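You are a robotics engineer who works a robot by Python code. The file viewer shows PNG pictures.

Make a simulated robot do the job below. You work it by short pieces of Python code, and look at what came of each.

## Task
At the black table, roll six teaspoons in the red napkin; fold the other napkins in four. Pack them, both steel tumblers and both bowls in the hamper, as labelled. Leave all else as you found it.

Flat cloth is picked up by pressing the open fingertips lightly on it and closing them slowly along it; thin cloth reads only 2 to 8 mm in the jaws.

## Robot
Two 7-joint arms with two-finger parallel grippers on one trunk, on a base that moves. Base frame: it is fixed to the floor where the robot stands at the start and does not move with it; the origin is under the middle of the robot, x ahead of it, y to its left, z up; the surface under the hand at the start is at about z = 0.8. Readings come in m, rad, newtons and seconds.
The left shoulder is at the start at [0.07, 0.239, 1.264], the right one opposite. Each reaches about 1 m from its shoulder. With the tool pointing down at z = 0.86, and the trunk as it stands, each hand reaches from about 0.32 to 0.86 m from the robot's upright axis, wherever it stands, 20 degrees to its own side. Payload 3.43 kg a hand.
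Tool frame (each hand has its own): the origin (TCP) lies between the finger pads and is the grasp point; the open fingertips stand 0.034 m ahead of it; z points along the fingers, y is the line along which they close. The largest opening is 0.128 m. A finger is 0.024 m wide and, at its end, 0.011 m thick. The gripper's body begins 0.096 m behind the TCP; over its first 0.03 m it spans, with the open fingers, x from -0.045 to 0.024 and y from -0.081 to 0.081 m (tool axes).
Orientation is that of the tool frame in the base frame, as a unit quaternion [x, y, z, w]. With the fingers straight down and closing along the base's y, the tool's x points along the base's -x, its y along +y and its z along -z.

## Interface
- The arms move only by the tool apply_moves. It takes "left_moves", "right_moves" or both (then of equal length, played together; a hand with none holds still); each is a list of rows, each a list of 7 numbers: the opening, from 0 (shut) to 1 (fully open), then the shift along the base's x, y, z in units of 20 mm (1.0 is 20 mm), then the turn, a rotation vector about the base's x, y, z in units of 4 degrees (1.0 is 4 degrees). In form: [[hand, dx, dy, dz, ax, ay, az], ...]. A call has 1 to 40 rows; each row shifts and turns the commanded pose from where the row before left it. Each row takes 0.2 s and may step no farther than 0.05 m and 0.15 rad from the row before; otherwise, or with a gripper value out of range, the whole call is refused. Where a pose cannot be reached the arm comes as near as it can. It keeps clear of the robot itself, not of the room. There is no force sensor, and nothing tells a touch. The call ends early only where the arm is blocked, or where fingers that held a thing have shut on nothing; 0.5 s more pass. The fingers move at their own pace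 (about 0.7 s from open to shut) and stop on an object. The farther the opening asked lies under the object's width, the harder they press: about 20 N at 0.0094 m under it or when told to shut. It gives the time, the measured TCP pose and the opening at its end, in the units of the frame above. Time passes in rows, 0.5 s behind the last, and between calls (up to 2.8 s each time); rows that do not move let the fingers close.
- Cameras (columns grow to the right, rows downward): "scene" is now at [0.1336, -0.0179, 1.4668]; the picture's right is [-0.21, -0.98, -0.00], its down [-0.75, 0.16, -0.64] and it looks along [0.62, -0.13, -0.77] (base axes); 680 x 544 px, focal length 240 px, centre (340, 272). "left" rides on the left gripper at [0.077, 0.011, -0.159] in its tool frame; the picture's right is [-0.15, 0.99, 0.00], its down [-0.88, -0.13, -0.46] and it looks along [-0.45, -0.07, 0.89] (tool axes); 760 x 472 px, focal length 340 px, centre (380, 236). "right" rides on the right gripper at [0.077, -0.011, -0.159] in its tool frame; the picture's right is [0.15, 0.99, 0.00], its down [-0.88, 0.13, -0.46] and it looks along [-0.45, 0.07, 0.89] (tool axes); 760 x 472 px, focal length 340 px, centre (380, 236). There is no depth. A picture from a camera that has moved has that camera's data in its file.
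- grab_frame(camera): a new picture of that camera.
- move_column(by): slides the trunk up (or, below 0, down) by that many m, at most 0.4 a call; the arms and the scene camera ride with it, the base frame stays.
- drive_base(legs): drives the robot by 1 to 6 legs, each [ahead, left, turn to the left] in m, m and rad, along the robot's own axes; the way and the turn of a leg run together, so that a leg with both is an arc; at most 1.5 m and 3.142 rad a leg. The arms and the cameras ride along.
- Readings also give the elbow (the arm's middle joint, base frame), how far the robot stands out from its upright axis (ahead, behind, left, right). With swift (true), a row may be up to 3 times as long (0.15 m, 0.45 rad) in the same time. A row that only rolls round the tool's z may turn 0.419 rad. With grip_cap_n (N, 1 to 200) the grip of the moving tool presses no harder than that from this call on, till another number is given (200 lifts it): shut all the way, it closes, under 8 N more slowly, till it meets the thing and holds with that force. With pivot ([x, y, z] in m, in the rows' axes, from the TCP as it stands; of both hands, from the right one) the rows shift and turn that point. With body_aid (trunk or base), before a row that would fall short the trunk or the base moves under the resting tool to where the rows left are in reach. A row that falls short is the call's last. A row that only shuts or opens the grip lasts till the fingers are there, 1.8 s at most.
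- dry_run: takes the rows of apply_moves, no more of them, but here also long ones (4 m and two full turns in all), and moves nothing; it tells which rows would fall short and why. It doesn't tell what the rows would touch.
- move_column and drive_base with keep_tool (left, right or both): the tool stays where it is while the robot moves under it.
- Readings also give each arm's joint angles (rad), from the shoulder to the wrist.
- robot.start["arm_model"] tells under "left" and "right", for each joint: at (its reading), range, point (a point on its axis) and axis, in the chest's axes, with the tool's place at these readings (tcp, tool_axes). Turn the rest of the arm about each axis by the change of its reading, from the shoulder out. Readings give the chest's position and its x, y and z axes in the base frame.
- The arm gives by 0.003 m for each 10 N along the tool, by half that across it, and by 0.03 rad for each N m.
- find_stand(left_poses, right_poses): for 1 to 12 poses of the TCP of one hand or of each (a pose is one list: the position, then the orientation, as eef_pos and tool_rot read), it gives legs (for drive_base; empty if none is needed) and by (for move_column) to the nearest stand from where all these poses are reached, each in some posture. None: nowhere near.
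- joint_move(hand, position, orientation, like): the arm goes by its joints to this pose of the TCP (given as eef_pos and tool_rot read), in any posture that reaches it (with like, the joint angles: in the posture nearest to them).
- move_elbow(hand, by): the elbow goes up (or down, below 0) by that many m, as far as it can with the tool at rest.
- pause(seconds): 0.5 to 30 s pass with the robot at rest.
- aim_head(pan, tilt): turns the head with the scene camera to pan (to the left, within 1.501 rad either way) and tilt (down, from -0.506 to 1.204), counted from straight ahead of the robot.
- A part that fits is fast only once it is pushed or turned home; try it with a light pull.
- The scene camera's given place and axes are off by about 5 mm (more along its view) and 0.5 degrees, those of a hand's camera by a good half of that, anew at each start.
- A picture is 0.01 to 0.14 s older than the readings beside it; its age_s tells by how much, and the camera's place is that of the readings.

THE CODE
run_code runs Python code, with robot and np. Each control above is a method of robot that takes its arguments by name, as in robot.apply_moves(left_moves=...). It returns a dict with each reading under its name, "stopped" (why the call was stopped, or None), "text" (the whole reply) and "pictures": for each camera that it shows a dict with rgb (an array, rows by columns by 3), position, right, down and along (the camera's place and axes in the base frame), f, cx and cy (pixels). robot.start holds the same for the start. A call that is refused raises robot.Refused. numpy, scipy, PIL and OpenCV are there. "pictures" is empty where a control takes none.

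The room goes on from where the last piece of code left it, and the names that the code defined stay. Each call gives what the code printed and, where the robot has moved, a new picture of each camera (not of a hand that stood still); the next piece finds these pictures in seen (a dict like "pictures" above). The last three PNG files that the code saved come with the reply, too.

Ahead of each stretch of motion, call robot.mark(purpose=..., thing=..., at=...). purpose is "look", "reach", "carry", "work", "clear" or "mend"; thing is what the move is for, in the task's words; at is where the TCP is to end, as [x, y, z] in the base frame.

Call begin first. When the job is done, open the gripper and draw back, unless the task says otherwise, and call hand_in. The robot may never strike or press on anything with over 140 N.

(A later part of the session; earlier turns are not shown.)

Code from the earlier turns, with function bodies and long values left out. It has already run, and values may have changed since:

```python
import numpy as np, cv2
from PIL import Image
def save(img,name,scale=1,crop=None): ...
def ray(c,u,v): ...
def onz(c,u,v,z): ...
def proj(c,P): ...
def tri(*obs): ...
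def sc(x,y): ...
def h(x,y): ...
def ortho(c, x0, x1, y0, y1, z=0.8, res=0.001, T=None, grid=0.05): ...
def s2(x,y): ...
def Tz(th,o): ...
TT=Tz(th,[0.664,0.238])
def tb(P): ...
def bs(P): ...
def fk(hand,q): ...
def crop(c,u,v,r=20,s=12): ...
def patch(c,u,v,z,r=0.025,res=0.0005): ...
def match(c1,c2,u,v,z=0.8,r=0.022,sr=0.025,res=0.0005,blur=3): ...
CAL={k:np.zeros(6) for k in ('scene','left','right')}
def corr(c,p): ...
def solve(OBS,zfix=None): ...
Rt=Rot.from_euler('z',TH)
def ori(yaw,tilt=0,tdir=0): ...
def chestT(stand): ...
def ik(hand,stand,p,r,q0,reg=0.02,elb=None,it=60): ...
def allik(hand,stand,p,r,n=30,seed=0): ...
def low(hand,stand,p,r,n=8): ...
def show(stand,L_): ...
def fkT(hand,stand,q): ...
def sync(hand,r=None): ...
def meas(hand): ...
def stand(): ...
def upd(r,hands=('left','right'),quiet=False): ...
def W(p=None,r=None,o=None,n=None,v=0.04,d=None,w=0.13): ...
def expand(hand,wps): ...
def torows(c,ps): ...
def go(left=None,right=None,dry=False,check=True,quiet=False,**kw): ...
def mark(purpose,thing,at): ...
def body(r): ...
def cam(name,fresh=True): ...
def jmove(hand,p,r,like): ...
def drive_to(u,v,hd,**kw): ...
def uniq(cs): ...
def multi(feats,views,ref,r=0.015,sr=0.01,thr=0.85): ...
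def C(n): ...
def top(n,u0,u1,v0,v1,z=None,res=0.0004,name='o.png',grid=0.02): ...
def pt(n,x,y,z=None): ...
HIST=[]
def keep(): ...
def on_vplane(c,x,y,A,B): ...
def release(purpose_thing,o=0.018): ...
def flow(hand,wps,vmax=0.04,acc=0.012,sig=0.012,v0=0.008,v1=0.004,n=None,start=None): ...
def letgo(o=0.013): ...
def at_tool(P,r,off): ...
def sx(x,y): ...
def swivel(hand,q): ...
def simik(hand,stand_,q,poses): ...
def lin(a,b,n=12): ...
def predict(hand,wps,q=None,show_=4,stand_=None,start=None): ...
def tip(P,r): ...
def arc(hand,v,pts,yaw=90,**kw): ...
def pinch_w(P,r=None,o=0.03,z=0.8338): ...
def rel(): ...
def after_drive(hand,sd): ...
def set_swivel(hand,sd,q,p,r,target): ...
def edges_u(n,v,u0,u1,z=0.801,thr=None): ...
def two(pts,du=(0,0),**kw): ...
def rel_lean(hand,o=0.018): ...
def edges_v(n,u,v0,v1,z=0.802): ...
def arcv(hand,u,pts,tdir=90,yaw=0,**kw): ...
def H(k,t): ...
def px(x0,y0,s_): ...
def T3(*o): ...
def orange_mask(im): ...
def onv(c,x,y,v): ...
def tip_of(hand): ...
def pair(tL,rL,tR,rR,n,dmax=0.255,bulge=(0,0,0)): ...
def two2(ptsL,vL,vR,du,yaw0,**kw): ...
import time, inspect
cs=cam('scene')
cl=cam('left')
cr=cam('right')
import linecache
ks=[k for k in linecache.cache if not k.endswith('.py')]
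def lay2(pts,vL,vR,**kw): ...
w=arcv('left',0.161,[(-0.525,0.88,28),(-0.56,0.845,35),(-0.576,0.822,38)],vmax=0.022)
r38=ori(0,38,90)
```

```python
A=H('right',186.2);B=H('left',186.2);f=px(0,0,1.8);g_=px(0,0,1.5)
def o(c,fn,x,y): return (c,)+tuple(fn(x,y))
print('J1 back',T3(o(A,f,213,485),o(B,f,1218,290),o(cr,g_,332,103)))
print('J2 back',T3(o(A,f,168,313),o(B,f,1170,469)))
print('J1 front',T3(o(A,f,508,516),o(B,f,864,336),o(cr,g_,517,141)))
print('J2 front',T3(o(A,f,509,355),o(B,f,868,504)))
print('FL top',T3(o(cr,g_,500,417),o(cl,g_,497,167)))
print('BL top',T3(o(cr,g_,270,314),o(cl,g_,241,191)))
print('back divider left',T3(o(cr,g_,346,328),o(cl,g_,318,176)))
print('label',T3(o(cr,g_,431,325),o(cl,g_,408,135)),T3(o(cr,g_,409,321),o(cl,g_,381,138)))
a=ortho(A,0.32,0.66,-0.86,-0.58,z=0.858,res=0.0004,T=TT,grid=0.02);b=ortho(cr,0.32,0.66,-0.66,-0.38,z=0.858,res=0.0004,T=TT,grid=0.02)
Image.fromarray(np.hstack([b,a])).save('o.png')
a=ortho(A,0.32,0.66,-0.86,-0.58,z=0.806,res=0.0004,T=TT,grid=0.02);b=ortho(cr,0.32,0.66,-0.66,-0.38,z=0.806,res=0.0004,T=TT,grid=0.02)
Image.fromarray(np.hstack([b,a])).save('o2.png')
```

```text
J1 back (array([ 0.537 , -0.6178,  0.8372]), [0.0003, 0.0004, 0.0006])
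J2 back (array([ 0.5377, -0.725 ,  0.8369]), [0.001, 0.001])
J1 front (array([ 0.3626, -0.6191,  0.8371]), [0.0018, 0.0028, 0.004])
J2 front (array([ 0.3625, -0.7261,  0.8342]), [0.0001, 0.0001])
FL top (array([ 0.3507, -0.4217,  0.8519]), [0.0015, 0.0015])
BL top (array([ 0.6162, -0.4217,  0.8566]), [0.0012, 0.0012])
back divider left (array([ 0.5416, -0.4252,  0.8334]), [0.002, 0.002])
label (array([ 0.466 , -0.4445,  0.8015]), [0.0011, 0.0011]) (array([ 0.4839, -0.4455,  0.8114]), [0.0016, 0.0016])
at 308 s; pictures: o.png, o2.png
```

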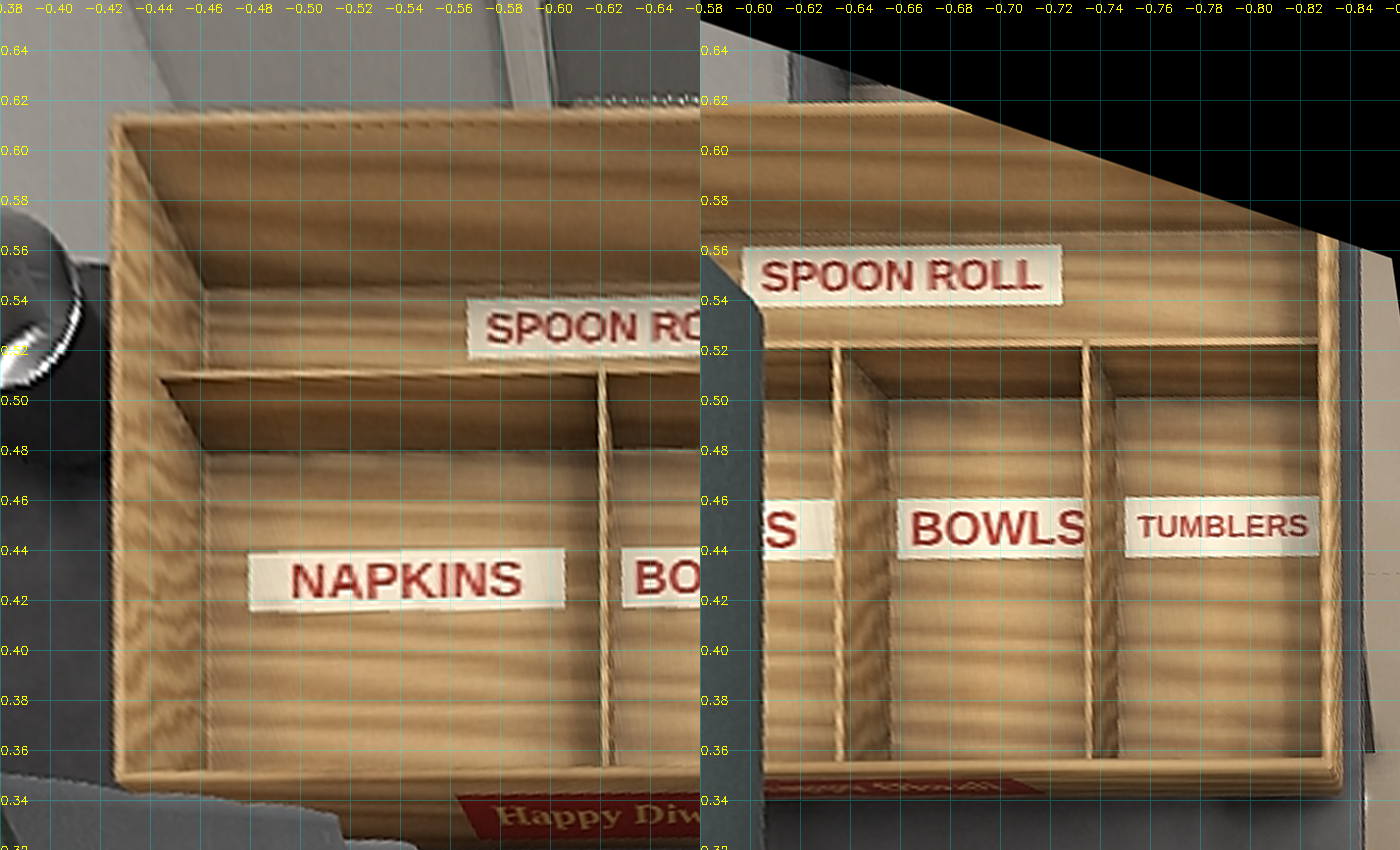

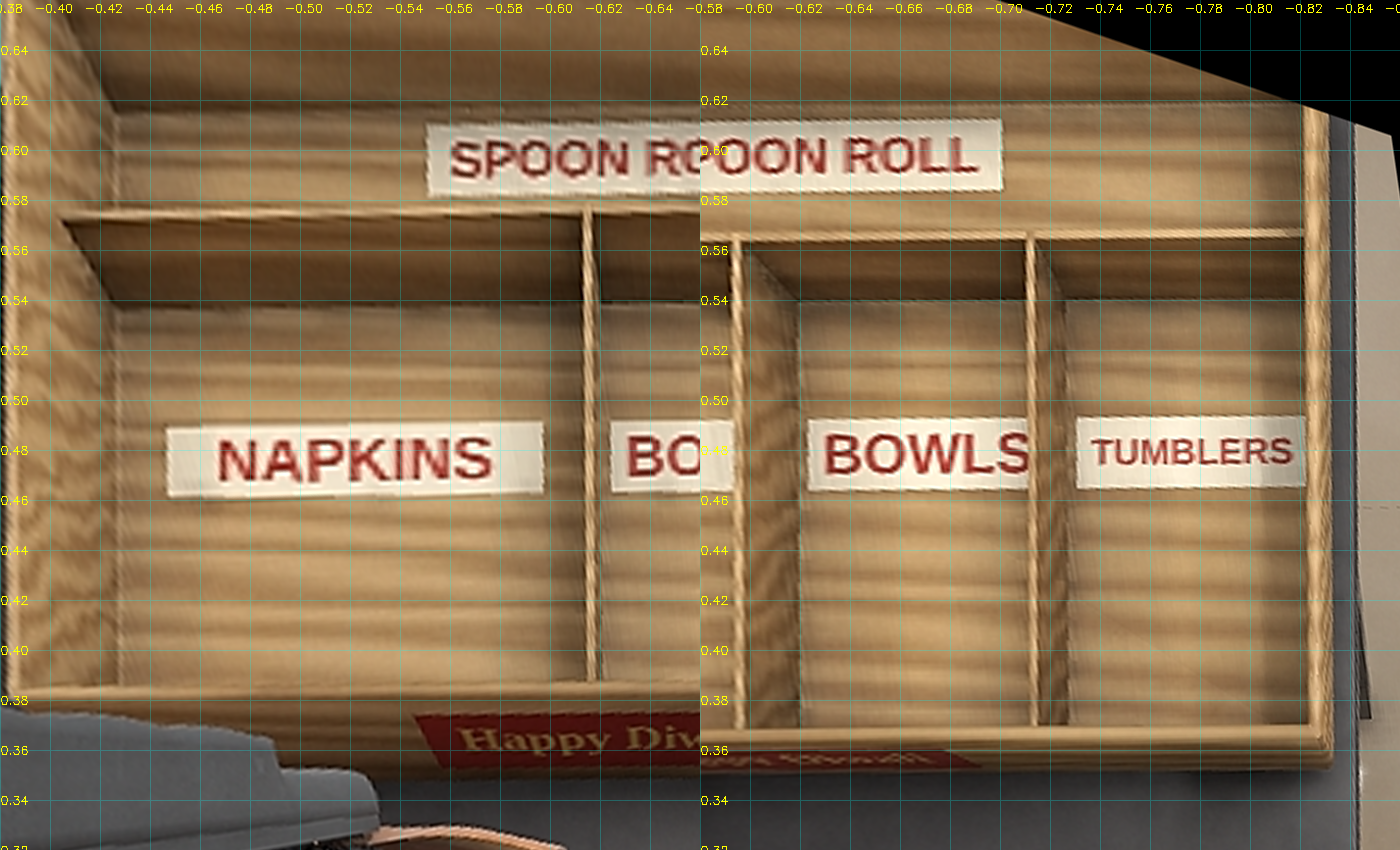

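```python
approx={'T1':(0.47,-0.07,0.88),'T2':(0.58,-0.05,0.88),'B1':(0.47,-0.175,0.83),'B2':(0.57,-0.35,0.83)}
tiles=[];names=[];done=set()
for k,c,t in HIST:
    if k=='scene': continue
    key=(k,tuple(np.round(c['position'],3)))
    if key in done: continue
    done.add(key)
    cc=corr(c,CAL[k]);vis=[]
    for n,P in approx.items():
        Pb=bs(P);dz=(Pb-cc['position'])@cc['along']
        if dz<0.05: continue
        x,y=proj(cc,np.array([Pb]))[0]
        if 10<x<750 and 10<y<310: vis.append((n,int(x),int(y),round(dz,2)))
    if vis: print(k,round(t,1),vis);tiles.append(cv2.putText(cv2.resize(cc['rgb'][:360],(380,180),interpolation=cv2.INTER_AREA).copy(),'%s %.1f'%(k,t),(5,20),0,0.6,(255,255,0),2))
while len(tiles)%4: tiles.append(tiles[0]*0)
Image.fromarray(np.vstack([np.hstack(tiles[i:i+4]) for i in range(0,len(tiles),4)])).save('o.png')
```

```text
right 31.2 [('B1', 180, 206, np.float64(0.18))]
right 60.2 [('B1', 228, 244, np.float64(0.19)), ('B2', 601, 122, np.float64(0.16))]
right 72.2 [('B1', 533, 238, np.float64(0.19))]
right 83.2 [('B1', 154, 273, np.float64(0.25))]
left 83.2 [('T1', 92, 276, np.float64(0.18)), ('B1', 59, 57, np.float64(0.18))]
right 85.0 [('B1', 112, 309, np.float64(0.21))]
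right 106.9 [('B1', 112, 308, np.float64(0.21))]
right 111.3 [('T1', 150, 281, np.float64(0.39)), ('T2', 120, 255, np.float64(0.46)), ('B1', 185, 188, np.float64(0.38))]
left 111.3 [('T1', 138, 192, np.float64(0.34)), ('T2', 117, 197, np.float64(0.42)), ('B1', 144, 70, np.float64(0.33))]
right 139.9 [('B1', 102, 284, np.float64(0.22))]
right 146.0 [('B1', 21, 126, np.float64(0.22))]
left 146.0 [('T1', 173, 210, np.float64(0.52)), ('T2', 154, 216, np.float64(0.6)), ('B1', 170, 133, np.float64(0.51)), ('B2', 83, 17, np.float64(0.49))]
left 156.2 [('T1', 173, 210, np.float64(0.52)), ('T2', 154, 216, np.float64(0.6)), ('B1', 170, 132, np.float64(0.51)), ('B2', 83, 17, np.float64(0.49))]
right 157.9 [('B1', 23, 106, np.float64(0.24))]
right 161.4 [('B1', 149, 176, np.float64(0.18))]
right 169.7 [('B1', 196, 165, np.float64(0.25))]
right 221.5 [('T1', 644, 298, np.float64(0.73)), ('B1', 600, 298, np.float64(0.7))]
right 224.6 [('T1', 650, 288, np.float64(0.77)), ('B1', 609, 289, np.float64(0.74))]
right 229.0 [('T1', 246, 190, np.float64(0.85)), ('T2', 205, 185, np.float64(0.86)), ('B1', 234, 159, np.float64(0.75)), ('B2', 136, 122, np.float64(0.57))]
right 236.8 [('T1', 247, 190, np.float64(0.85)), ('T2', 205, 185, np.float64(0.86)), ('B1', 235, 159, np.float64(0.75)), ('B2', 137, 122, np.float64(0.57))]
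left 236.8 [('B2', 540, 208, np.float64(0.62))]
right 251.4 [('T1', 249, 118, np.float64(0.74)), ('T2', 202, 113, np.float64(0.75)), ('B1', 233, 79, np.float64(0.63)), ('B2', 106, 23, np.float64(0.45))]
right 255.6 [('T1', 238, 122, np.float64(0.7)), ('T2', 188, 116, np.float64(0.71)), ('B1', 218, 80, np.float64(0.59)), ('B2', 72, 20, np.float64(0.41))]
right 262.0 [('B2', 366, 244, np.float64(0.71))]
left 262.0 [('T1', 425, 285, np.float64(0.62)), ('T2', 384, 276, np.float64(0.71)), ('B1', 438, 223, np.float64(0.6)), ('B2', 384, 121, np.float64(0.59))]
right 267.9 [('B2', 95, 252, np.float64(0.56))]
left 267.9 [('B1', 165, 296, np.float64(0.52)), ('B2', 82, 182, np.float64(0.5))]
right 284.4 [('B2', 220, 256, np.float64(0.53))]
left 284.4 [('B1', 309, 292, np.float64(0.49)), ('B2', 222, 175, np.float64(0.46))]
right 289.3 [('B2', 114, 226, np.float64(0.52))]
left 289.3 [('B1', 191, 294, np.float64(0.5)), ('B2', 111, 174, np.float64(0.48))]
left 304.4 [('T1', 672, 283, np.float64(0.55)), ('B1', 608, 301, np.float64(0.54))]
left 307.9 [('T1', 686, 269, np.float64(0.58)), ('B1', 626, 286, np.float64(0.56))]
at 308 s; pictures: o.png
```

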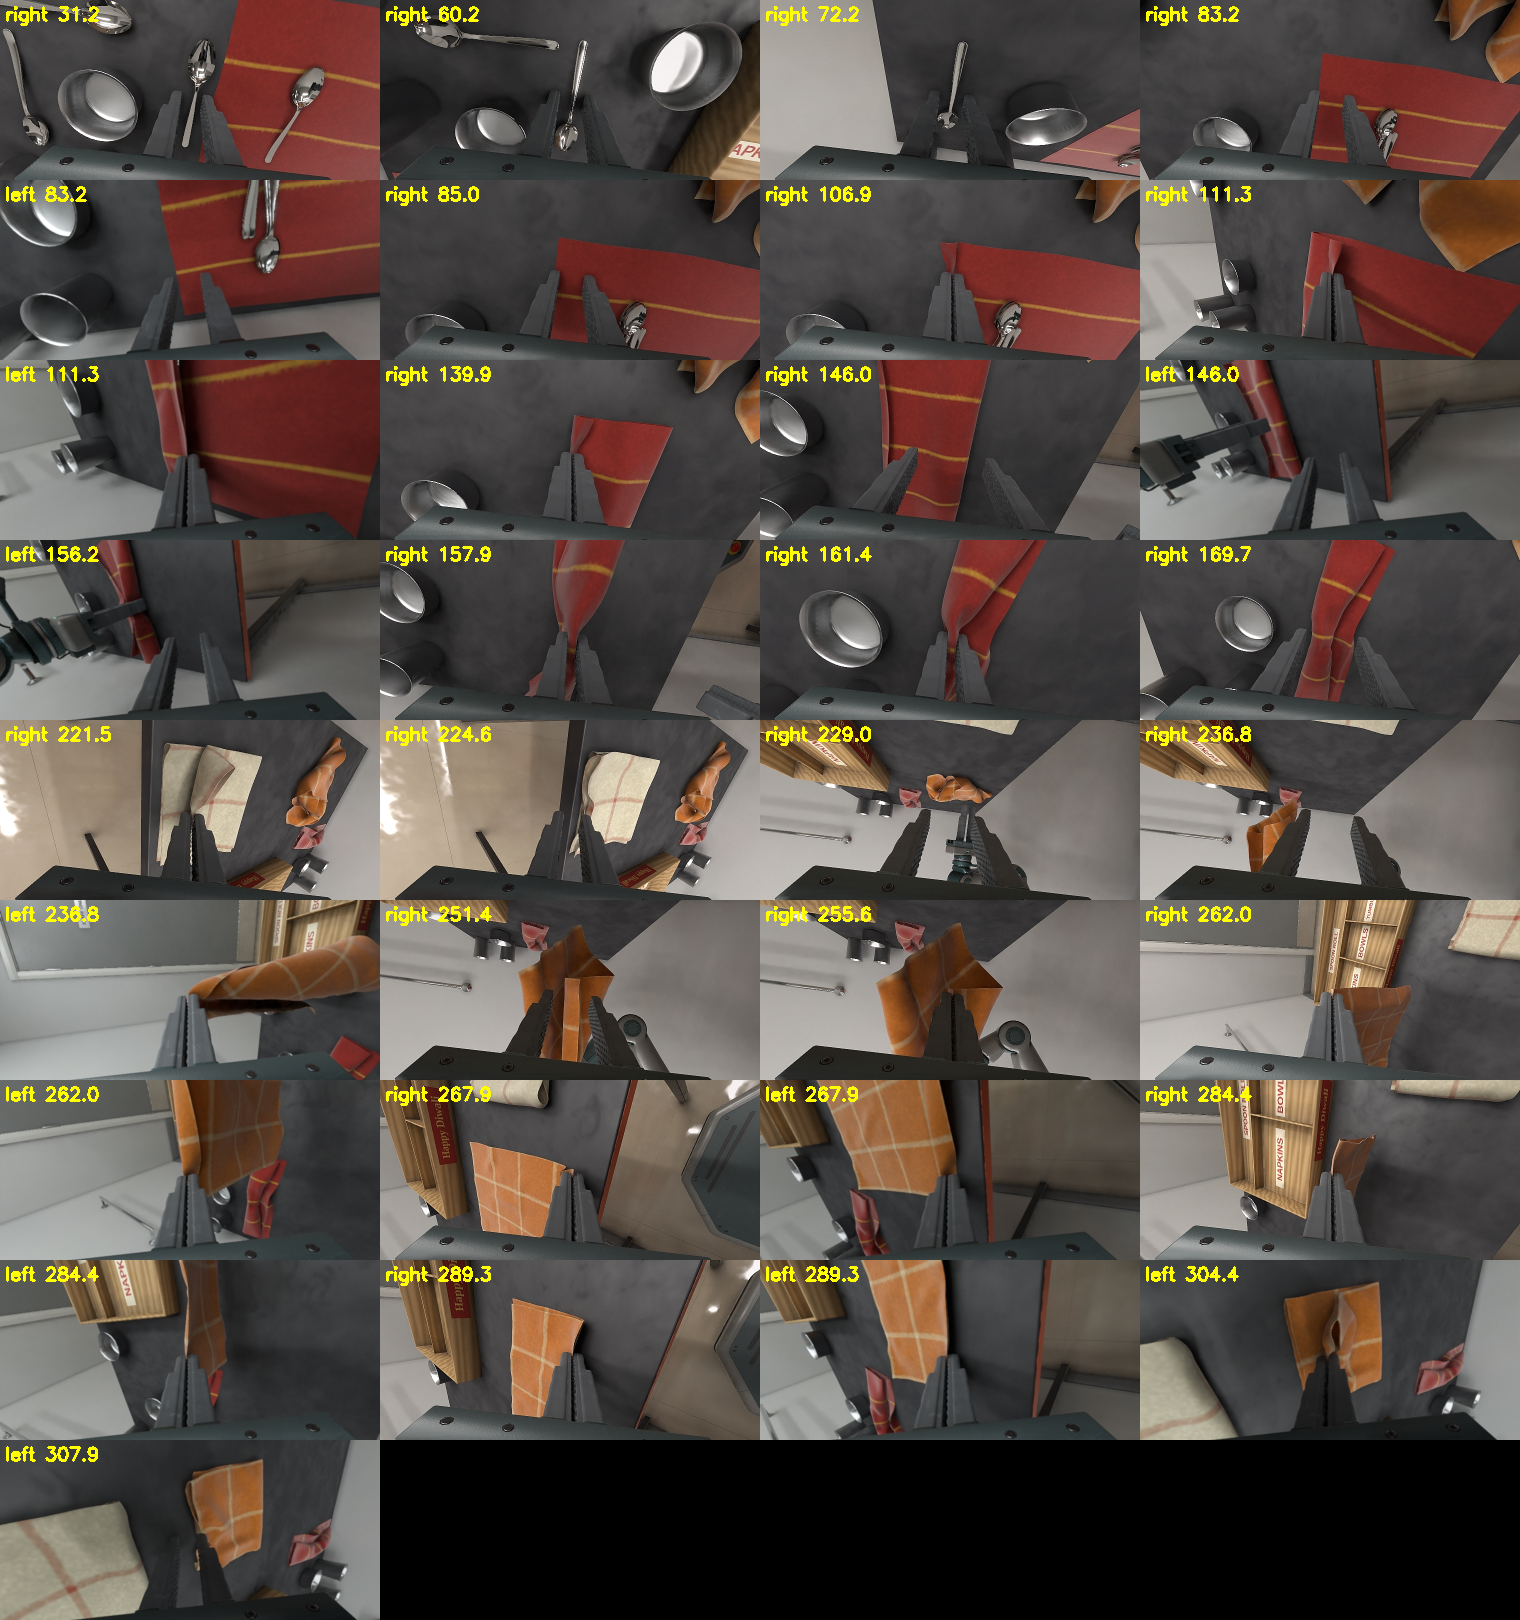

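```python
from scipy.optimize import minimize, differential_evolution
from scipy.ndimage import map_coordinates, gaussian_filter
TH=np.linspace(0,2*np.pi,90,endpoint=False)
_R=np.array([bs((1,0,0))-bs((0,0,0)),bs((0,1,0))-bs((0,0,0)),bs((0,0,1))-bs((0,0,0))]);_O=bs((0,0,0))
def bsN(P): return np.asarray(P)@_R+_O
def circ(u,v,z,r): return bsN(np.stack([u+r*np.cos(TH),v+r*np.sin(TH),np.full_like(TH,z)],1))
def gmag(c,s=1.0):
    g=gaussian_filter(c['rgb'].astype(float).mean(2),s);gy,gx=np.gradient(g);return np.sqrt(np.hypot(gx,gy))
def fitc(cs_,x0,b=(0.012,0.012,0.012,0.008)):
    G=[gmag(c) for c in cs_]
    def f(x):
        P=circ(*x);s=0
        for c,g in zip(cs_,G):
            uv=proj(c,P);s+=map_coordinates(g,[uv[:,1],uv[:,0]],order=1,mode='constant').mean()
        return -s
    r=differential_evolution(f,[(a-d,a+d) for a,d in zip(x0,b)],seed=1,tol=1e-4,popsize=20);return r.x
def overlay(cs_,X,name='o.png',sz=350,extra=()):
    t=[]
    for c in cs_:
        uv=proj(c,circ(*X));m=uv.mean(0);h=max(np.ptp(uv,axis=0).max()*0.9,28);s_=sz/(2*h)
        M=np.array([[s_,0,-(m[0]-h)*s_],[0,s_,-(m[1]-h)*s_]]);im=cv2.warpAffine((255*(c['rgb']/255.)**0.7).astype(np.uint8),M,(sz,sz),flags=cv2.INTER_CUBIC)
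        for XX,col in [(X,(255,0,0))]+[(e,(0,255,0)) for e in extra]:
            for x,y in proj(c,circ(*XX))[::3]: cv2.circle(im,(int(round(x*s_+M[0,2])),int(round(y*s_+M[1,2]))),1,col,-1)
        t.append(im)
    return np.hstack(t)
cB1=[H('right',31.2),H('right',161.4),H('right',169.7),H('right',72.2)]
XB1=fitc(cB1,(0.47,-0.175,0.835,0.04));print('B1',XB1)
cB2=[H('right',60.2),H('left',284.4),H('right',284.4),H('left',289.3)]
XB2=fitc(cB2,(0.57,-0.35,XB1[2],XB1[3]),(0.025,0.025,0.002,0.001));print('B2',XB2)
cT1=[H('left',83.2),H('left',304.4),H('right',255.6),cs]
XT1=fitc(cT1,(0.47,-0.07,0.895,0.034),(0.02,0.02,0.02,0.006));print('T1',XT1)
cT2=[H('right',111.3),H('left',307.9),H('right',255.6),cs]
XT2=fitc(cT2,(0.58,-0.05,XT1[2],XT1[3]),(0.025,0.025,0.002,0.001));print('T2',XT2)
Image.fromarray(np.vstack([overlay(cB1,XB1),overlay(cB2,XB2),overlay(cT1,XT1),overlay(cT2,XT2)])).save('o.png')
```

```text
B1 [ 0.458  -0.1747  0.8383  0.0401]
B2 [ 0.5645 -0.3589  0.8403  0.0397]
T1 [ 0.4621 -0.065   0.8798  0.0311]
T2 [ 0.594  -0.0378  0.8818  0.0301]
at 308 s; pictures: o.png
```

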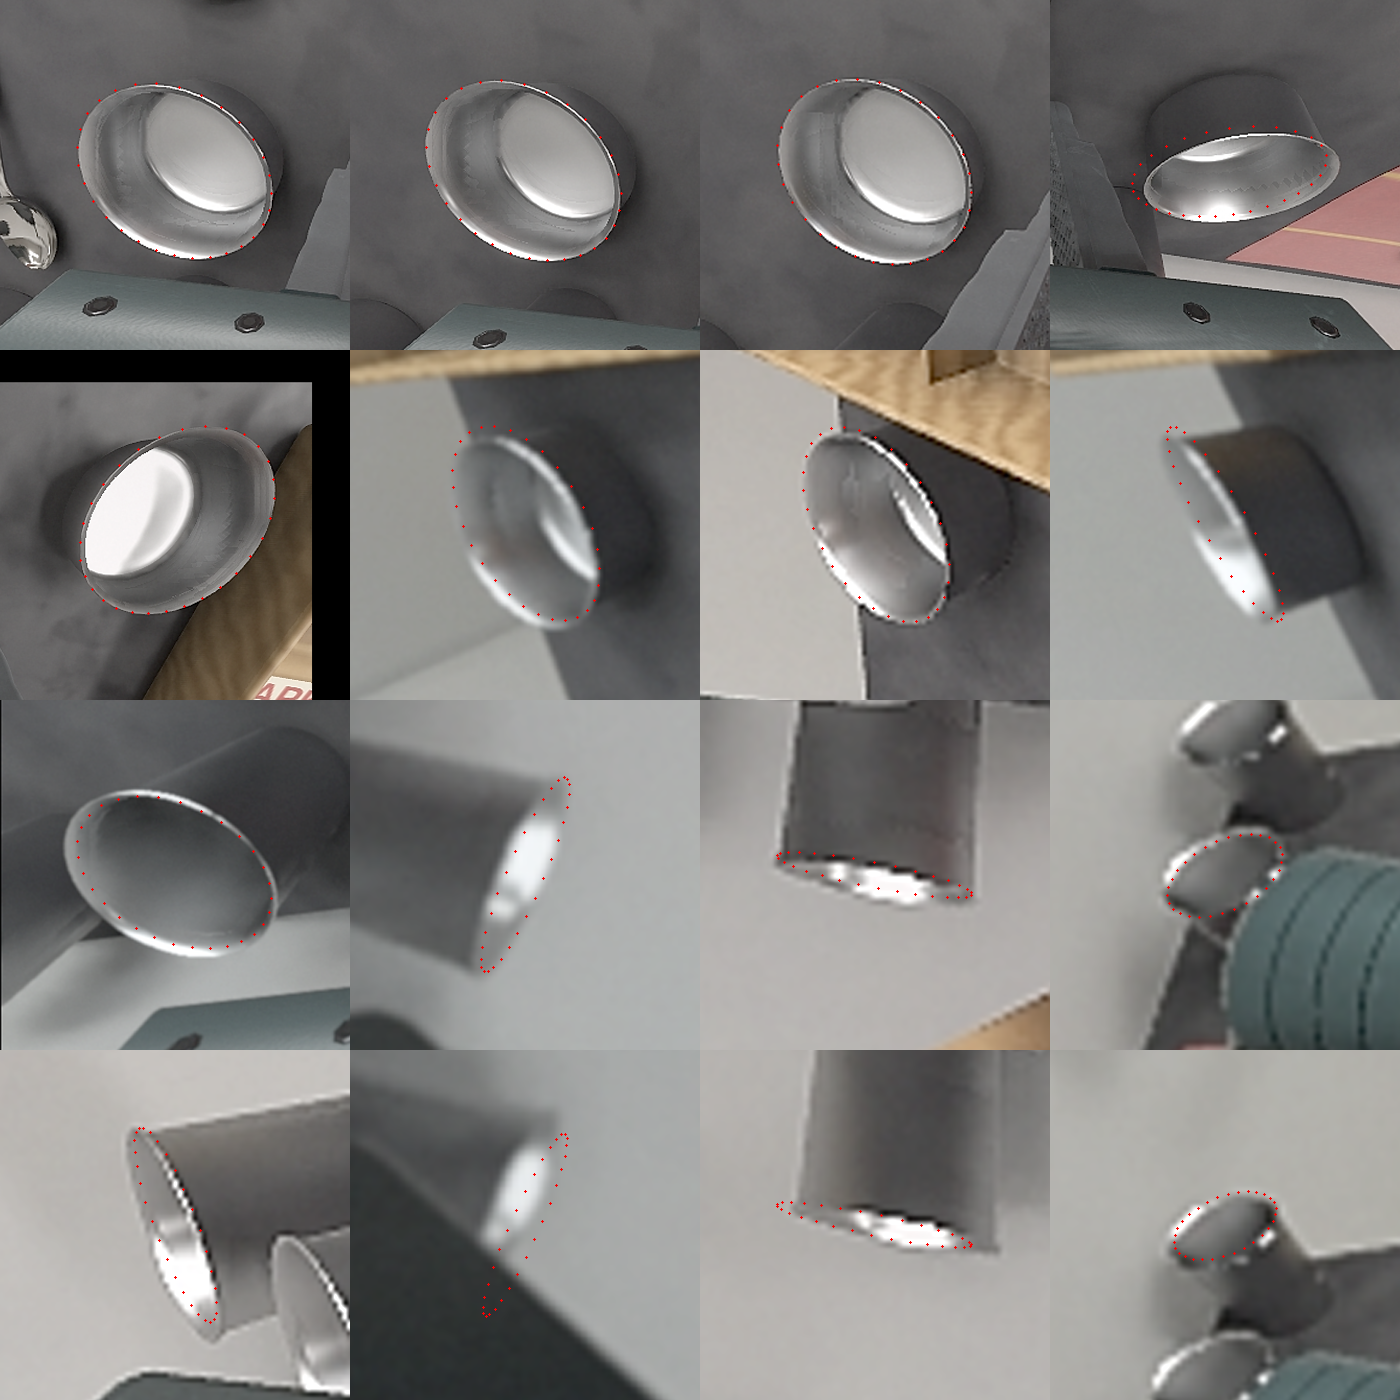

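```python
KP={'Nchk':((0.175,-0.70,0.835),ori(0)),'Nor':((0.163,-0.48,0.835),ori(0)),'Nhi':((0.25,-0.55,1.0),ori(0)),'Nd0':((0.4465,-0.605,1.0),ori(0)),'Nd1':((0.4465,-0.48,0.845),ori(0)),
'roll':((0.345,-0.17,0.836),ori(90,0,0)),'rolld':((0.57,-0.627,0.845),ori(90,15,0)),
'B1':((0.459,-0.175,0.858),ori(-30,0,-30)),'B2':((0.565,-0.359,0.858),ori(60,0,60)),'Bd':((0.493,-0.6715,0.864),ori(30,0,30)),
'T1':((0.464,-0.064,0.89),ori(70,20,70)),'T2':((0.588,-0.04,0.89),ori(70,25,70)),'Td':((0.49,-0.777,0.896),ori(-30,25,-30))}
def best(hand,sd,p,r,sw=25):
    q0=np.array([0.4,0.3,-0.5,1.6,0.3,-1.4,0.5]) 
    res=None
    for j7 in (0.5,2.0,-1.0):
        q0[6]=j7
        q,e,P=ik(hand,sd,p,r,q0)
        if e<1e-3:
            q=set_swivel(hand,sd,q,p,r,sw);q,e,P=ik(hand,sd,p,r,q)
            if e<1e-3: return q,P
    return None
t0=time.time()
for sd in [(-0.21,-0.54,-10,0.164),(-0.2,-0.52,0,0.164),(-0.17,-0.5,-10,0.164),(-0.17,-0.48,-15,0.164),(-0.17,-0.48,-10,0.10)]:
    print(sd)
    for n,(p,r) in KP.items():
        s_=''
        for hand in ('left','right'):
            b=best(hand,sd,p,r)
            s_+='  %s: '%hand[0]+('--'.ljust(70) if b is None else ('q %s elb %s'%(np.round(b[0],1),np.round(b[1][3],2))).ljust(70))
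        print('  %5s'%n,s_)
print(time.time()-t0)
```

```text
1.4] elb [ 0.16 -0.25  1.11]          r: q [ 0.7  0.3 -1.1  2.   0.8 -2.   1.3] elb [ 0.15 -0.85  1.11]        
    Nd0   l: q [ 0.8 -0.2 -0.7  1.1  0.4 -1.9  0.8] elb [ 0.2  -0.38  1.17]          r: q [ 0.7  0.1 -0.5  1.4  0.4 -2.   0.6] elb [ 0.17 -0.77  1.12]        
    Nd1   l: q [ 0.6 -0.  -0.6  1.   0.3 -1.6  0.6] elb [ 0.15 -0.31  1.1 ]          r: q [ 0.7 -0.2 -0.7  0.8  0.4 -1.5  0.6] elb [ 0.17 -0.67  1.13]        
   roll   l: q [ 0.3  0.3 -0.1  1.5  0.3 -1.8  1.7] elb [ 0.01 -0.15  1.04]          r: --                                                                    
  rolld   l: --                                                                      r: q [ 0.8 -0.  -0.6  0.7  0.3 -1.2 -1.2] elb [ 0.2  -0.74  1.15]        
     B1   l: q [ 0.6  0.3 -0.2  1.1  0.4 -1.6 -0.4] elb [ 0.12 -0.16  1.1 ]          r: --                                                                    
     B2   l: --                                                                      r: --                                                                    
     Bd   l: --                                                                      r: q [ 0.7  0.1 -0.5  1.   0.4 -1.6 -0.2] elb [ 0.17 -0.78  1.12]        
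     T1   l: q [ 0.5  0.3 -0.2  1.2  0.  -1.6  1.2] elb [ 0.1  -0.14  1.09]          r: --                                                                    
     T2   l: q [ 1.1  0.1  0.8  0.2 -1.1 -1.   1.1] elb [ 0.25 -0.2   1.25]          r: --                                                                    
     Td   l: --                                                                      r: q [ 0.5  0.2 -0.4  1.4  0.  -1.5  0.9] elb [ 0.09 -0.84  1.06]        
(-0.17, -0.5, -10, 0.164)
   Nchk   l: q [ 0.4 -0.1 -1.2  1.5  0.3 -1.8  1.4] elb [ 0.1  -0.37  1.04]          r: q [ 0.1  0.3 -0.7  2.   0.3 -1.8  0.6] elb [-0.11 -0.88  1.02]        
    Nor   l: q [ 0.1  0.3 -0.9  2.   0.3 -1.8  1.1] elb [ 0.01 -0.18  1.02]          r: q [ 0.3  0.1 -1.2  1.8  0.3 -1.8  1.1] elb [-0.   -0.77  1.02]        
    Nhi   l: q [ 0.7  0.3 -1.1  2.1  0.8 -2.   1.6] elb [ 0.23 -0.24  1.11]          r: q [ 0.7  0.2 -1.2  2.   0.8 -2.   1.3] elb [ 0.14 -0.84  1.11]        
    Nd0   l: q [ 0.7 -0.  -0.6  1.4  0.4 -2.   0.9] elb [ 0.24 -0.37  1.12]          r: q [ 0.7 -0.  -0.7  1.4  0.4 -2.   0.6] elb [ 0.17 -0.76  1.13]        
    Nd1   l: q [ 0.5  0.1 -0.5  1.3  0.3 -1.7  0.7] elb [ 0.17 -0.28  1.07]          r: q [ 0.7 -0.3 -0.8  0.8  0.4 -1.5  0.6] elb [ 0.17 -0.66  1.14]        
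   roll   l: q [ 0.   0.3  0.1  1.7  0.3 -1.8  1.7] elb [ 0.01 -0.15  1.02]          r: --                                                                    
  rolld   l: q [ 0.8 -0.2 -0.6  0.6  0.2 -1.2  2.3] elb [ 0.25 -0.43  1.17]          r: q [ 0.8 -0.2 -0.7  0.6  0.3 -1.1 -1.2] elb [ 0.2  -0.72  1.16]        
     B1   l: q [ 0.3  0.4 -0.   1.4  0.4 -1.8 -0.4] elb [ 0.12 -0.14  1.06]          r: --                                                                    
     B2   l: q [ 0.7  0.2 -0.3  1.   0.4 -1.6  1.4] elb [ 0.24 -0.26  1.12]          r: --                                                                    
     Bd   l: q [ 0.9 -0.2 -0.7  0.6  0.4 -1.4  1.3] elb [ 0.24 -0.46  1.18]          r: q [ 0.7 -0.  -0.6  0.9  0.4 -1.6 -0.2] elb [ 0.17 -0.77  1.13]        
     T1   l: q [ 0.3  0.4  0.1  1.5  0.1 -1.7  1.2] elb [ 0.1  -0.13  1.06]          r: --                                                                    
     T2   l: q [ 0.6  0.4 -0.   1.  -0.  -1.5  1.2] elb [ 0.22 -0.15  1.12]          r: --                                                                    
     Td   l: q [ 0.7 -0.3 -0.8  0.9  0.2 -1.2  0.5] elb [ 0.2  -0.46  1.14]          r: q [ 0.5  0.1 -0.6  1.4  0.  -1.5  0.9] elb [ 0.08 -0.83  1.07]        
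(-0.17, -0.48, -15, 0.164)
   Nchk   l: q [ 0.4 -0.1 -1.1  1.5  0.3 -1.8  1.4] elb [ 0.12 -0.37  1.04]          r: q [ 0.1  0.3 -0.7  1.9  0.3 -1.8  0.5] elb [-0.12 -0.86  1.02]        
    Nor   l: q [ 0.1  0.3 -0.9  2.   0.3 -1.8  1.2] elb [ 0.04 -0.17  1.02]          r: q [ 0.3  0.  -1.2  1.8  0.3 -1.8  1. ] elb [-0.02 -0.76  1.02]        
    Nhi   l: q [ 0.7  0.3 -1.1  2.1  0.8 -2.   1.7] elb [ 0.25 -0.23  1.11]          r: q [ 0.7  0.1 -1.2  2.   0.8 -2.   1.2] elb [ 0.11 -0.83  1.11]        
    Nd0   l: q [ 0.7  0.  -0.6  1.4  0.4 -2.   0.9] elb [ 0.25 -0.36  1.12]          r: q [ 0.8 -0.1 -0.7  1.3  0.4 -1.9  0.5] elb [ 0.16 -0.75  1.14]        
    Nd1   l: q [ 0.5  0.2 -0.5  1.4  0.4 -1.7  0.7] elb [ 0.18 -0.27  1.06]          r: q [ 0.7 -0.4 -0.9  0.7  0.4 -1.4  0.5] elb [ 0.16 -0.64  1.16]        
   roll   l: q [-0.   0.3  0.2  1.8  0.3 -1.8  1.7] elb [ 0.01 -0.14  1.02]          r: --                                                                    
  rolld   l: q [ 0.8 -0.1 -0.6  0.7  0.2 -1.2  2.4] elb [ 0.26 -0.42  1.15]          r: q [ 0.9 -0.3 -0.7  0.3  0.4 -1.  -1.3] elb [ 0.2  -0.69  1.21]        
     B1   l: q [ 0.2  0.4  0.1  1.5  0.4 -1.8 -0.4] elb [ 0.13 -0.13  1.05]          r: --                                                                    
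     B2   l: q [ 0.6  0.2 -0.3  1.1  0.4 -1.6  1.4] elb [ 0.25 -0.24  1.11]          r: --                                                                    
     Bd   l: q [ 0.8 -0.2 -0.7  0.7  0.4 -1.5  1.3] elb [ 0.25 -0.44  1.16]          r: q [ 0.8 -0.1 -0.7  0.8  0.4 -1.5 -0.2] elb [ 0.17 -0.75  1.15]        
     T1   l: q [ 0.2  0.4  0.2  1.6  0.1 -1.7  1.3] elb [ 0.1  -0.12  1.05]          r: --                                                                    
     T2   l: q [ 0.5  0.5  0.   1.1 -0.  -1.5  1.2] elb [ 0.22 -0.14  1.11]          r: --                                                                    
     Td   l: q [ 0.7 -0.2 -0.8  0.9  0.1 -1.2  0.5] elb [ 0.21 -0.45  1.13]          r: q [ 0.6  0.1 -0.6  1.3  0.1 -1.4  0.8] elb [ 0.08 -0.81  1.08]        
(-0.17, -0.48, -10, 0.1)
   Nchk   l: q [ 0.4 -0.1 -1.2  1.6  0.4 -1.9  1.4] elb [ 0.12 -0.38  0.99]          r: q [ 0.1  0.3 -0.6  2.1  0.4 -2.   0.6] elb [-0.1  -0.87  0.96]        
    Nor   l: q [ 0.2  0.3 -0.9  2.2  0.4 -2.   1.3] elb [ 0.05 -0.18  0.96]          r: q [ 0.3  0.1 -1.1  1.9  0.4 -2.   1.1] elb [ 0.   -0.76  0.96]        
    Nhi   l: q [ 0.9  0.3 -1.2  2.1  1.  -2.   1.8] elb [ 0.29 -0.24  1.11]          r: q [ 0.9  0.2 -1.2  2.1  1.  -2.   1.4] elb [ 0.18 -0.86  1.11]        
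    Nd0   l: q [ 0.9  0.  -0.8  1.4  0.7 -2.   1.1] elb [ 0.29 -0.33  1.12]          r: q [ 0.9  0.1 -0.8  1.5  0.8 -2.   0.8] elb [ 0.2  -0.81  1.12]        
    Nd1   l: q [ 0.5  0.1 -0.6  1.5  0.4 -1.9  0.7] elb [ 0.19 -0.27  1.01]          r: q [ 0.7 -0.2 -0.8  1.   0.4 -1.7  0.6] elb [ 0.17 -0.67  1.07]        
   roll   l: q [ 0.1  0.4  0.1  1.9  0.4 -2.   1.8] elb [ 0.03 -0.12  0.97]          r: --                                                                    
  rolld   l: q [ 0.8 -0.2 -0.7  0.8  0.2 -1.4  2.3] elb [ 0.25 -0.41  1.11]          r: q [ 0.8 -0.1 -0.7  0.9  0.3 -1.4 -1.2] elb [ 0.19 -0.74  1.09]        
     B1   l: q [ 0.3  0.4 -0.   1.6  0.4 -1.9 -0.3] elb [ 0.14 -0.12  1.01]          r: --                                                                    
     B2   l: q [ 0.7  0.2 -0.4  1.1  0.4 -1.8  1.4] elb [ 0.25 -0.24  1.06]          r: --                                                                    
     Bd   l: q [ 0.9 -0.2 -0.7  0.7  0.4 -1.6  1.3] elb [ 0.25 -0.44  1.12]          r: q [ 0.8  0.  -0.6  1.1  0.4 -1.7 -0.2] elb [ 0.17 -0.78  1.07]        
     T1   l: q [ 0.3  0.4  0.1  1.7  0.1 -1.9  1.3] elb [ 0.12 -0.1   1.  ]          r: --                                                                    
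     T2   l: q [ 0.6  0.4 -0.1  1.2 -0.  -1.6  1.2] elb [ 0.22 -0.13  1.06]          r: --                                                                    
     Td   l: q [ 0.8 -0.3 -0.8  1.   0.2 -1.3  0.5] elb [ 0.21 -0.45  1.09]          r: q [ 0.5  0.2 -0.5  1.5  0.1 -1.6  0.8] elb [ 0.09 -0.82  1.02]        
5.462053298950195
at 308 s; pictures: none, as the robot has not moved
```

```python
c=cam('left')
a=ortho(c,0.07,0.28,-0.76,-0.64,z=0.806,res=0.0003,T=TT,grid=0.02);b=ortho(cr,0.07,0.28,-0.76,-0.64,z=0.806,res=0.0003,T=TT,grid=0.02);d=ortho(H('right',224.6),0.07,0.28,-0.86,-0.64,z=0.806,res=0.0003,T=TT,grid=0.02)
Image.fromarray(np.hstack([a,b,d])).save('o.png')
print(tb(c['position']),tb(cr['position']),tb(H('right',224.6)['position']))
save(H('right',267.9)['rgb'],'r.png',4,(150,0,400,120))
```

```text
[ 0.0844 -0.7415  0.9766] [ 0.1738 -0.6515  1.132 ] [ 0.1048 -0.9897  0.9663]
at 308 s; pictures: o.png, r.png
```

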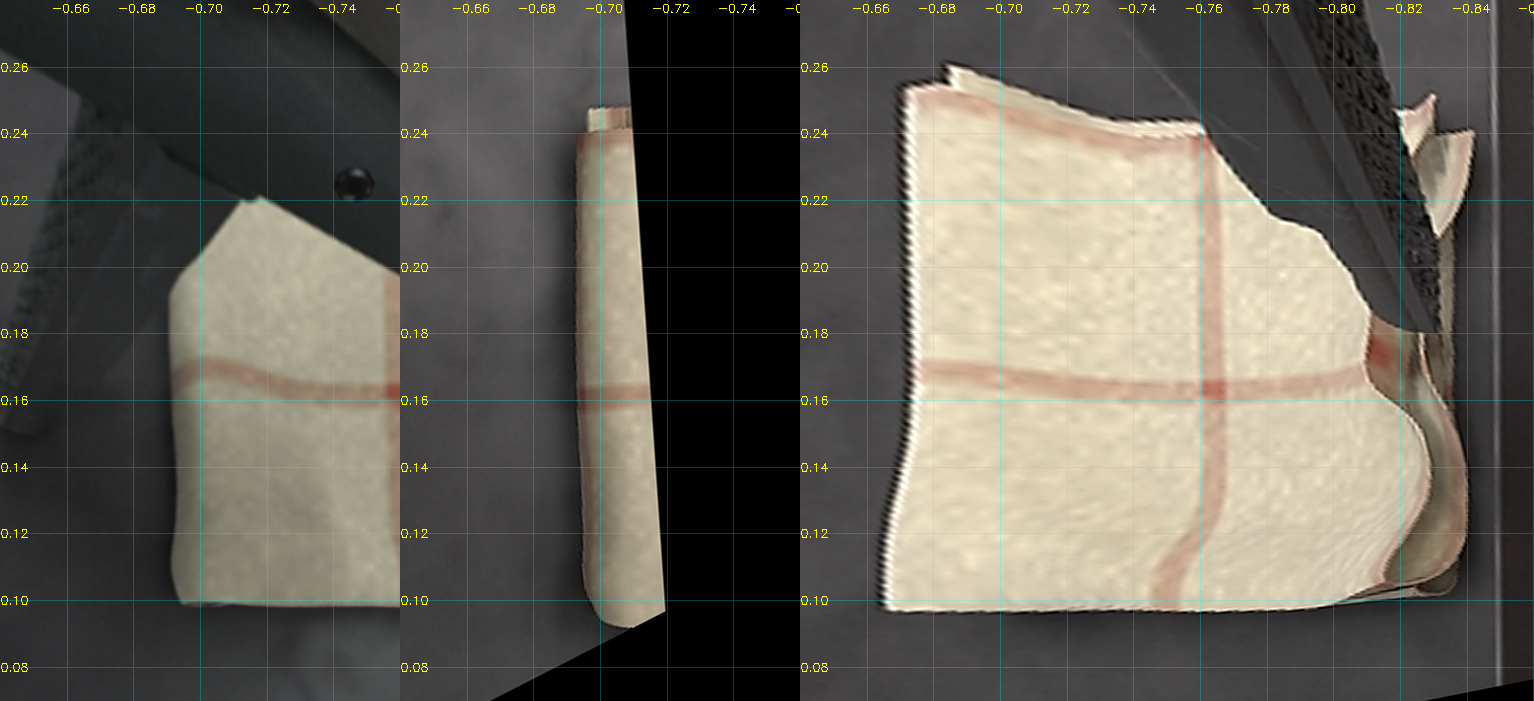

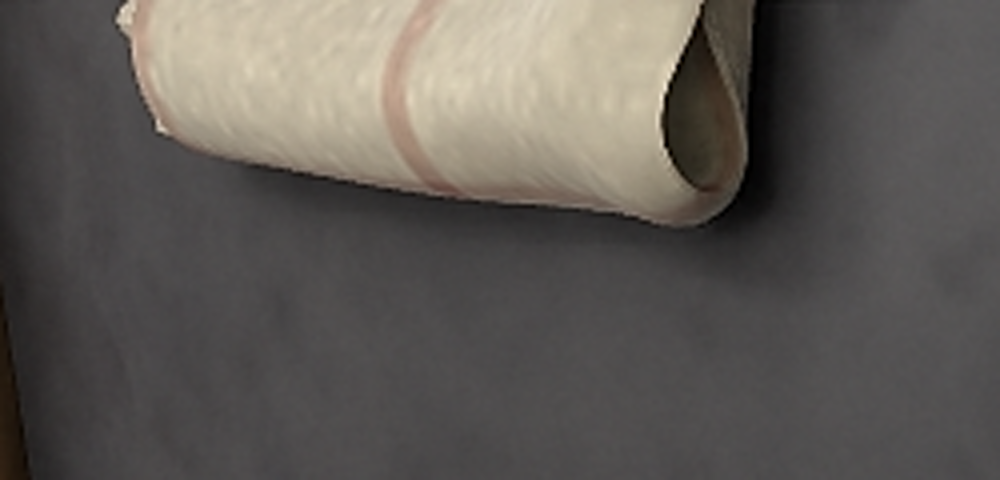

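```python
rp=ori(0,3,-90)
g=tip((0.170,-0.708,0.8012),rp)
w=flow('left',[((0.162,-0.662,0.875),ori(0,28,90),0.028),(g+(0,0.002,0.05),rp,0.044),(g+(0,0,0.03),),(g+(0,0,0.006),)],vmax=0.025,sig=0.008)+[W(g,n=2),W(n=1)]
predict('left',w,show_=4)
mark('reach','checked napkin, spine',g)
go(left=w)
top(cam('left'),0.07,0.28,-0.86,-0.64,z=0.806,res=0.0003)
```

```text
Traceback (most recent call last):
  File "code124", line 4, in <module>
    predict('left',w,show_=4)
    ~~~~~~~^^^^^^^^^^^^^^^^^^
  File "code41", line 6, in predict
    o=simik(hand,stand_ or stand(),LAST[hand+'_joint angles'] if q is None else q,[(s_['p'],s_['r']) for s_ in ps])
  File "code40", line 10, in simik
    q,e,P=ik(hand,stand_,p,r,q);out.append((q,e,P))
          ~~^^^^^^^^^^^^^^^^^^^
  File "code10", line 15, in ik
    c,Rm=chestT(stand);pl=Rm.T@(np.array(p)-c);Rl=Rm.T@r.as_matrix()
                                                  ~~~~^~~~~~~~~~~~~~
ValueError: matmul: Input operand 1 has a mismatch in its core dimension 0, with gufunc signature (n?,k),(k,m?)->(n?,m?) (size 3 is different from 90)
at 308 s; pictures: none, as the robot has not moved
```

```python
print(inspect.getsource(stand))
import re
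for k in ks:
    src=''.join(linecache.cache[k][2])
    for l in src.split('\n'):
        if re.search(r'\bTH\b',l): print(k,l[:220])
import types
used=set()
for n_,fn in list(globals().items()):
    if isinstance(fn,types.FunctionType) and fn.__code__.co_filename.startswith('code'):
        def names(co):
            s=set(co.co_names)
            for k_ in co.co_consts:
                if isinstance(k_,types.CodeType): s|=names(k_)
            return s
        used|={x for x in names(fn.__code__) if x in globals() and not isinstance(globals()[x],(types.FunctionType,types.ModuleType))}
print(sorted(used))
```

```text
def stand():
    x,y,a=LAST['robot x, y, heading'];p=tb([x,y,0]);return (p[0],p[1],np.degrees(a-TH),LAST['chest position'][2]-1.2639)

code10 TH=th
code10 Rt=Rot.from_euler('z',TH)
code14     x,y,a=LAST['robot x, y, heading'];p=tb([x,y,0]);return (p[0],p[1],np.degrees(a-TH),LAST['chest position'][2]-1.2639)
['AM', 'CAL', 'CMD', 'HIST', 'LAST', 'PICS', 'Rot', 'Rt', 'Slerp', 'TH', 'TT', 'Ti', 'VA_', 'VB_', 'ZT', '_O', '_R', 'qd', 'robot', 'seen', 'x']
at 308 s; pictures: none, as the robot has not moved
```

```python
PHI=np.linspace(0,2*np.pi,90,endpoint=False)
TH=Rt.as_euler('zyx')[0]
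def circ(u,v,z,r): return bsN(np.stack([u+r*np.cos(PHI),v+r*np.sin(PHI),np.full_like(PHI,z)],1))
print(TH,stand())
assert abs(stand()[2]-0.377)<0.1
rp=ori(0,3,-90)
g=tip((0.170,-0.708,0.8012),rp)
w=flow('left',[((0.162,-0.662,0.875),ori(0,28,90),0.028),(g+(0,0.002,0.05),rp,0.044),(g+(0,0,0.03),),(g+(0,0,0.006),)],vmax=0.025,sig=0.008)+[W(g,n=2),W(n=1)]
predict('left',w,show_=4)
mark('reach','checked napkin, spine',g)
go(left=w)
top(cam('left'),0.07,0.28,-0.86,-0.64,z=0.806,res=0.0003)
```

```text
-0.7155849933176751 (np.float64(-0.34476601612721564), np.float64(-0.640493867358438), np.float64(0.3772923252246357), 0.16349999999999998)
0 [ 0.16  -0.657  0.853] q [ 0.93 -0.16 -1.74  1.03  0.89 -1.83  1.34] e0.000 elb [ 0.06 -0.5   1.17] wr [ 0.16 -0.79  1.05]
4 [ 0.165 -0.676  0.878] q [ 0.95  0.   -1.61  1.33  0.92 -1.7   1.38] e0.000 elb [ 0.08 -0.43  1.18] wr [ 0.16 -0.75  1.1 ]
8 [ 0.169 -0.7    0.884] q [ 0.91  0.12 -1.5   1.46  0.93 -1.48  1.34] e0.000 elb [ 0.07 -0.38  1.17] wr [ 0.17 -0.7   1.12]
12 [ 0.17  -0.706  0.841] q [ 0.86  0.11 -1.51  1.37  0.9  -1.36  1.29] e0.000 elb [ 0.05 -0.38  1.15] wr [ 0.17 -0.69  1.08]
15 [ 0.17  -0.706  0.835] q [ 0.85  0.11 -1.52  1.35  0.89 -1.35  1.28] e0.000 elb [ 0.05 -0.39  1.15] wr [ 0.17 -0.69  1.07]
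left rows 16 max elbow v -0.375, min elbow z 1.148, max wrist v -0.693, min j6 -1.83, max err 0.000
311.1 left p [ 0.1696 -0.7043  0.8354] err mm [-0.4  1.9  0.2] deg [0.2 0.2 0.1] open 0.0422 elb [ 0.05 -0.38  1.15] q [ 0.86  0.11 -1.52  1.36  0.9  -1.35  1.28]
at 311 s; pictures: scene, left, o.png
```

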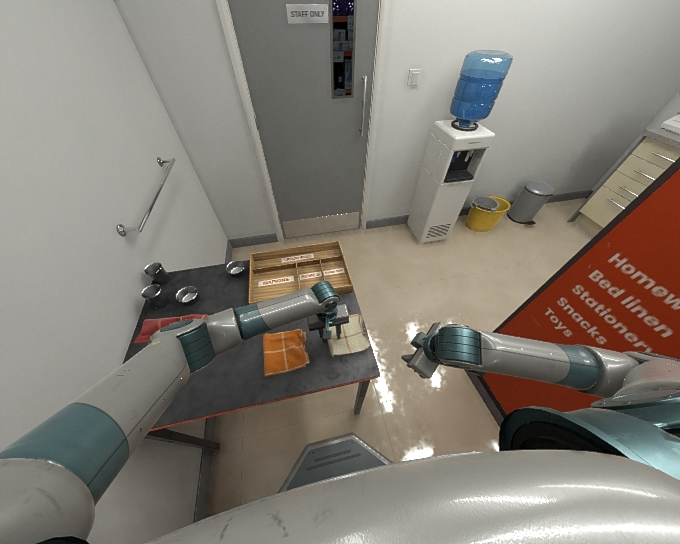

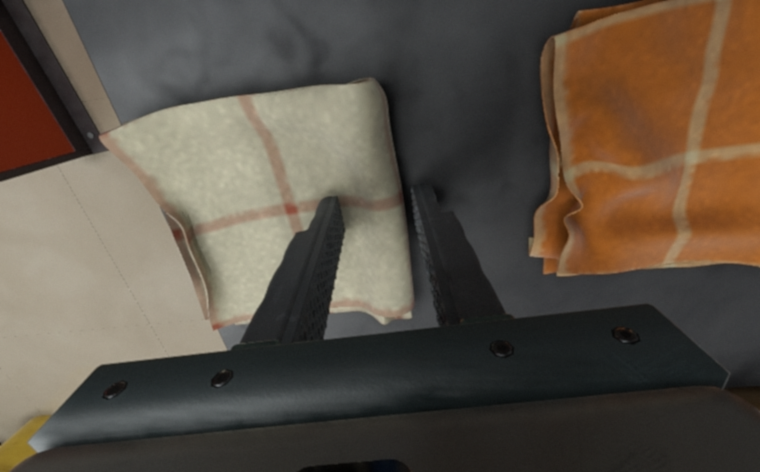

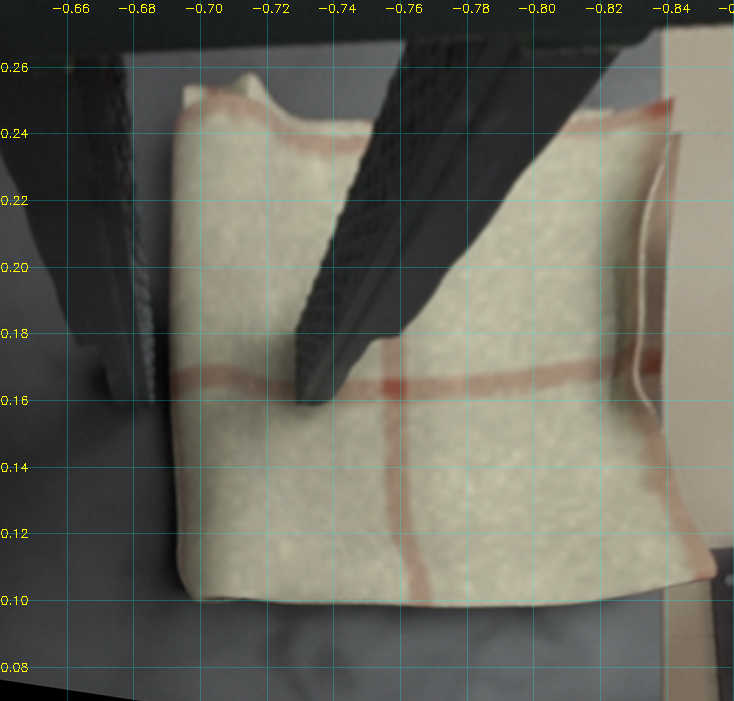

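```python
keep()
go(left=[W(d=(0,-0.020,-0.0006),o=0.003,n=7),W(o=0.0,d=(0,-0.0002,0),n=1),W(n=2)])
save(cam('left')['rgb'],'l.png',3,(120,30,520,350))
save(cam('scene')['rgb'],'s.png',8,(280,280,400,380))
```

```text
313.6 left p [ 0.1704 -0.7246  0.8357] err mm [0.4 1.8 1.1] deg [0.  0.1 0.1] open 0.0034 elb [ 0.05 -0.4   1.15] q [ 0.86  0.07 -1.51  1.31  0.89 -1.35  1.28]
at 314 s; pictures: scene, left, l.png, s.png
```

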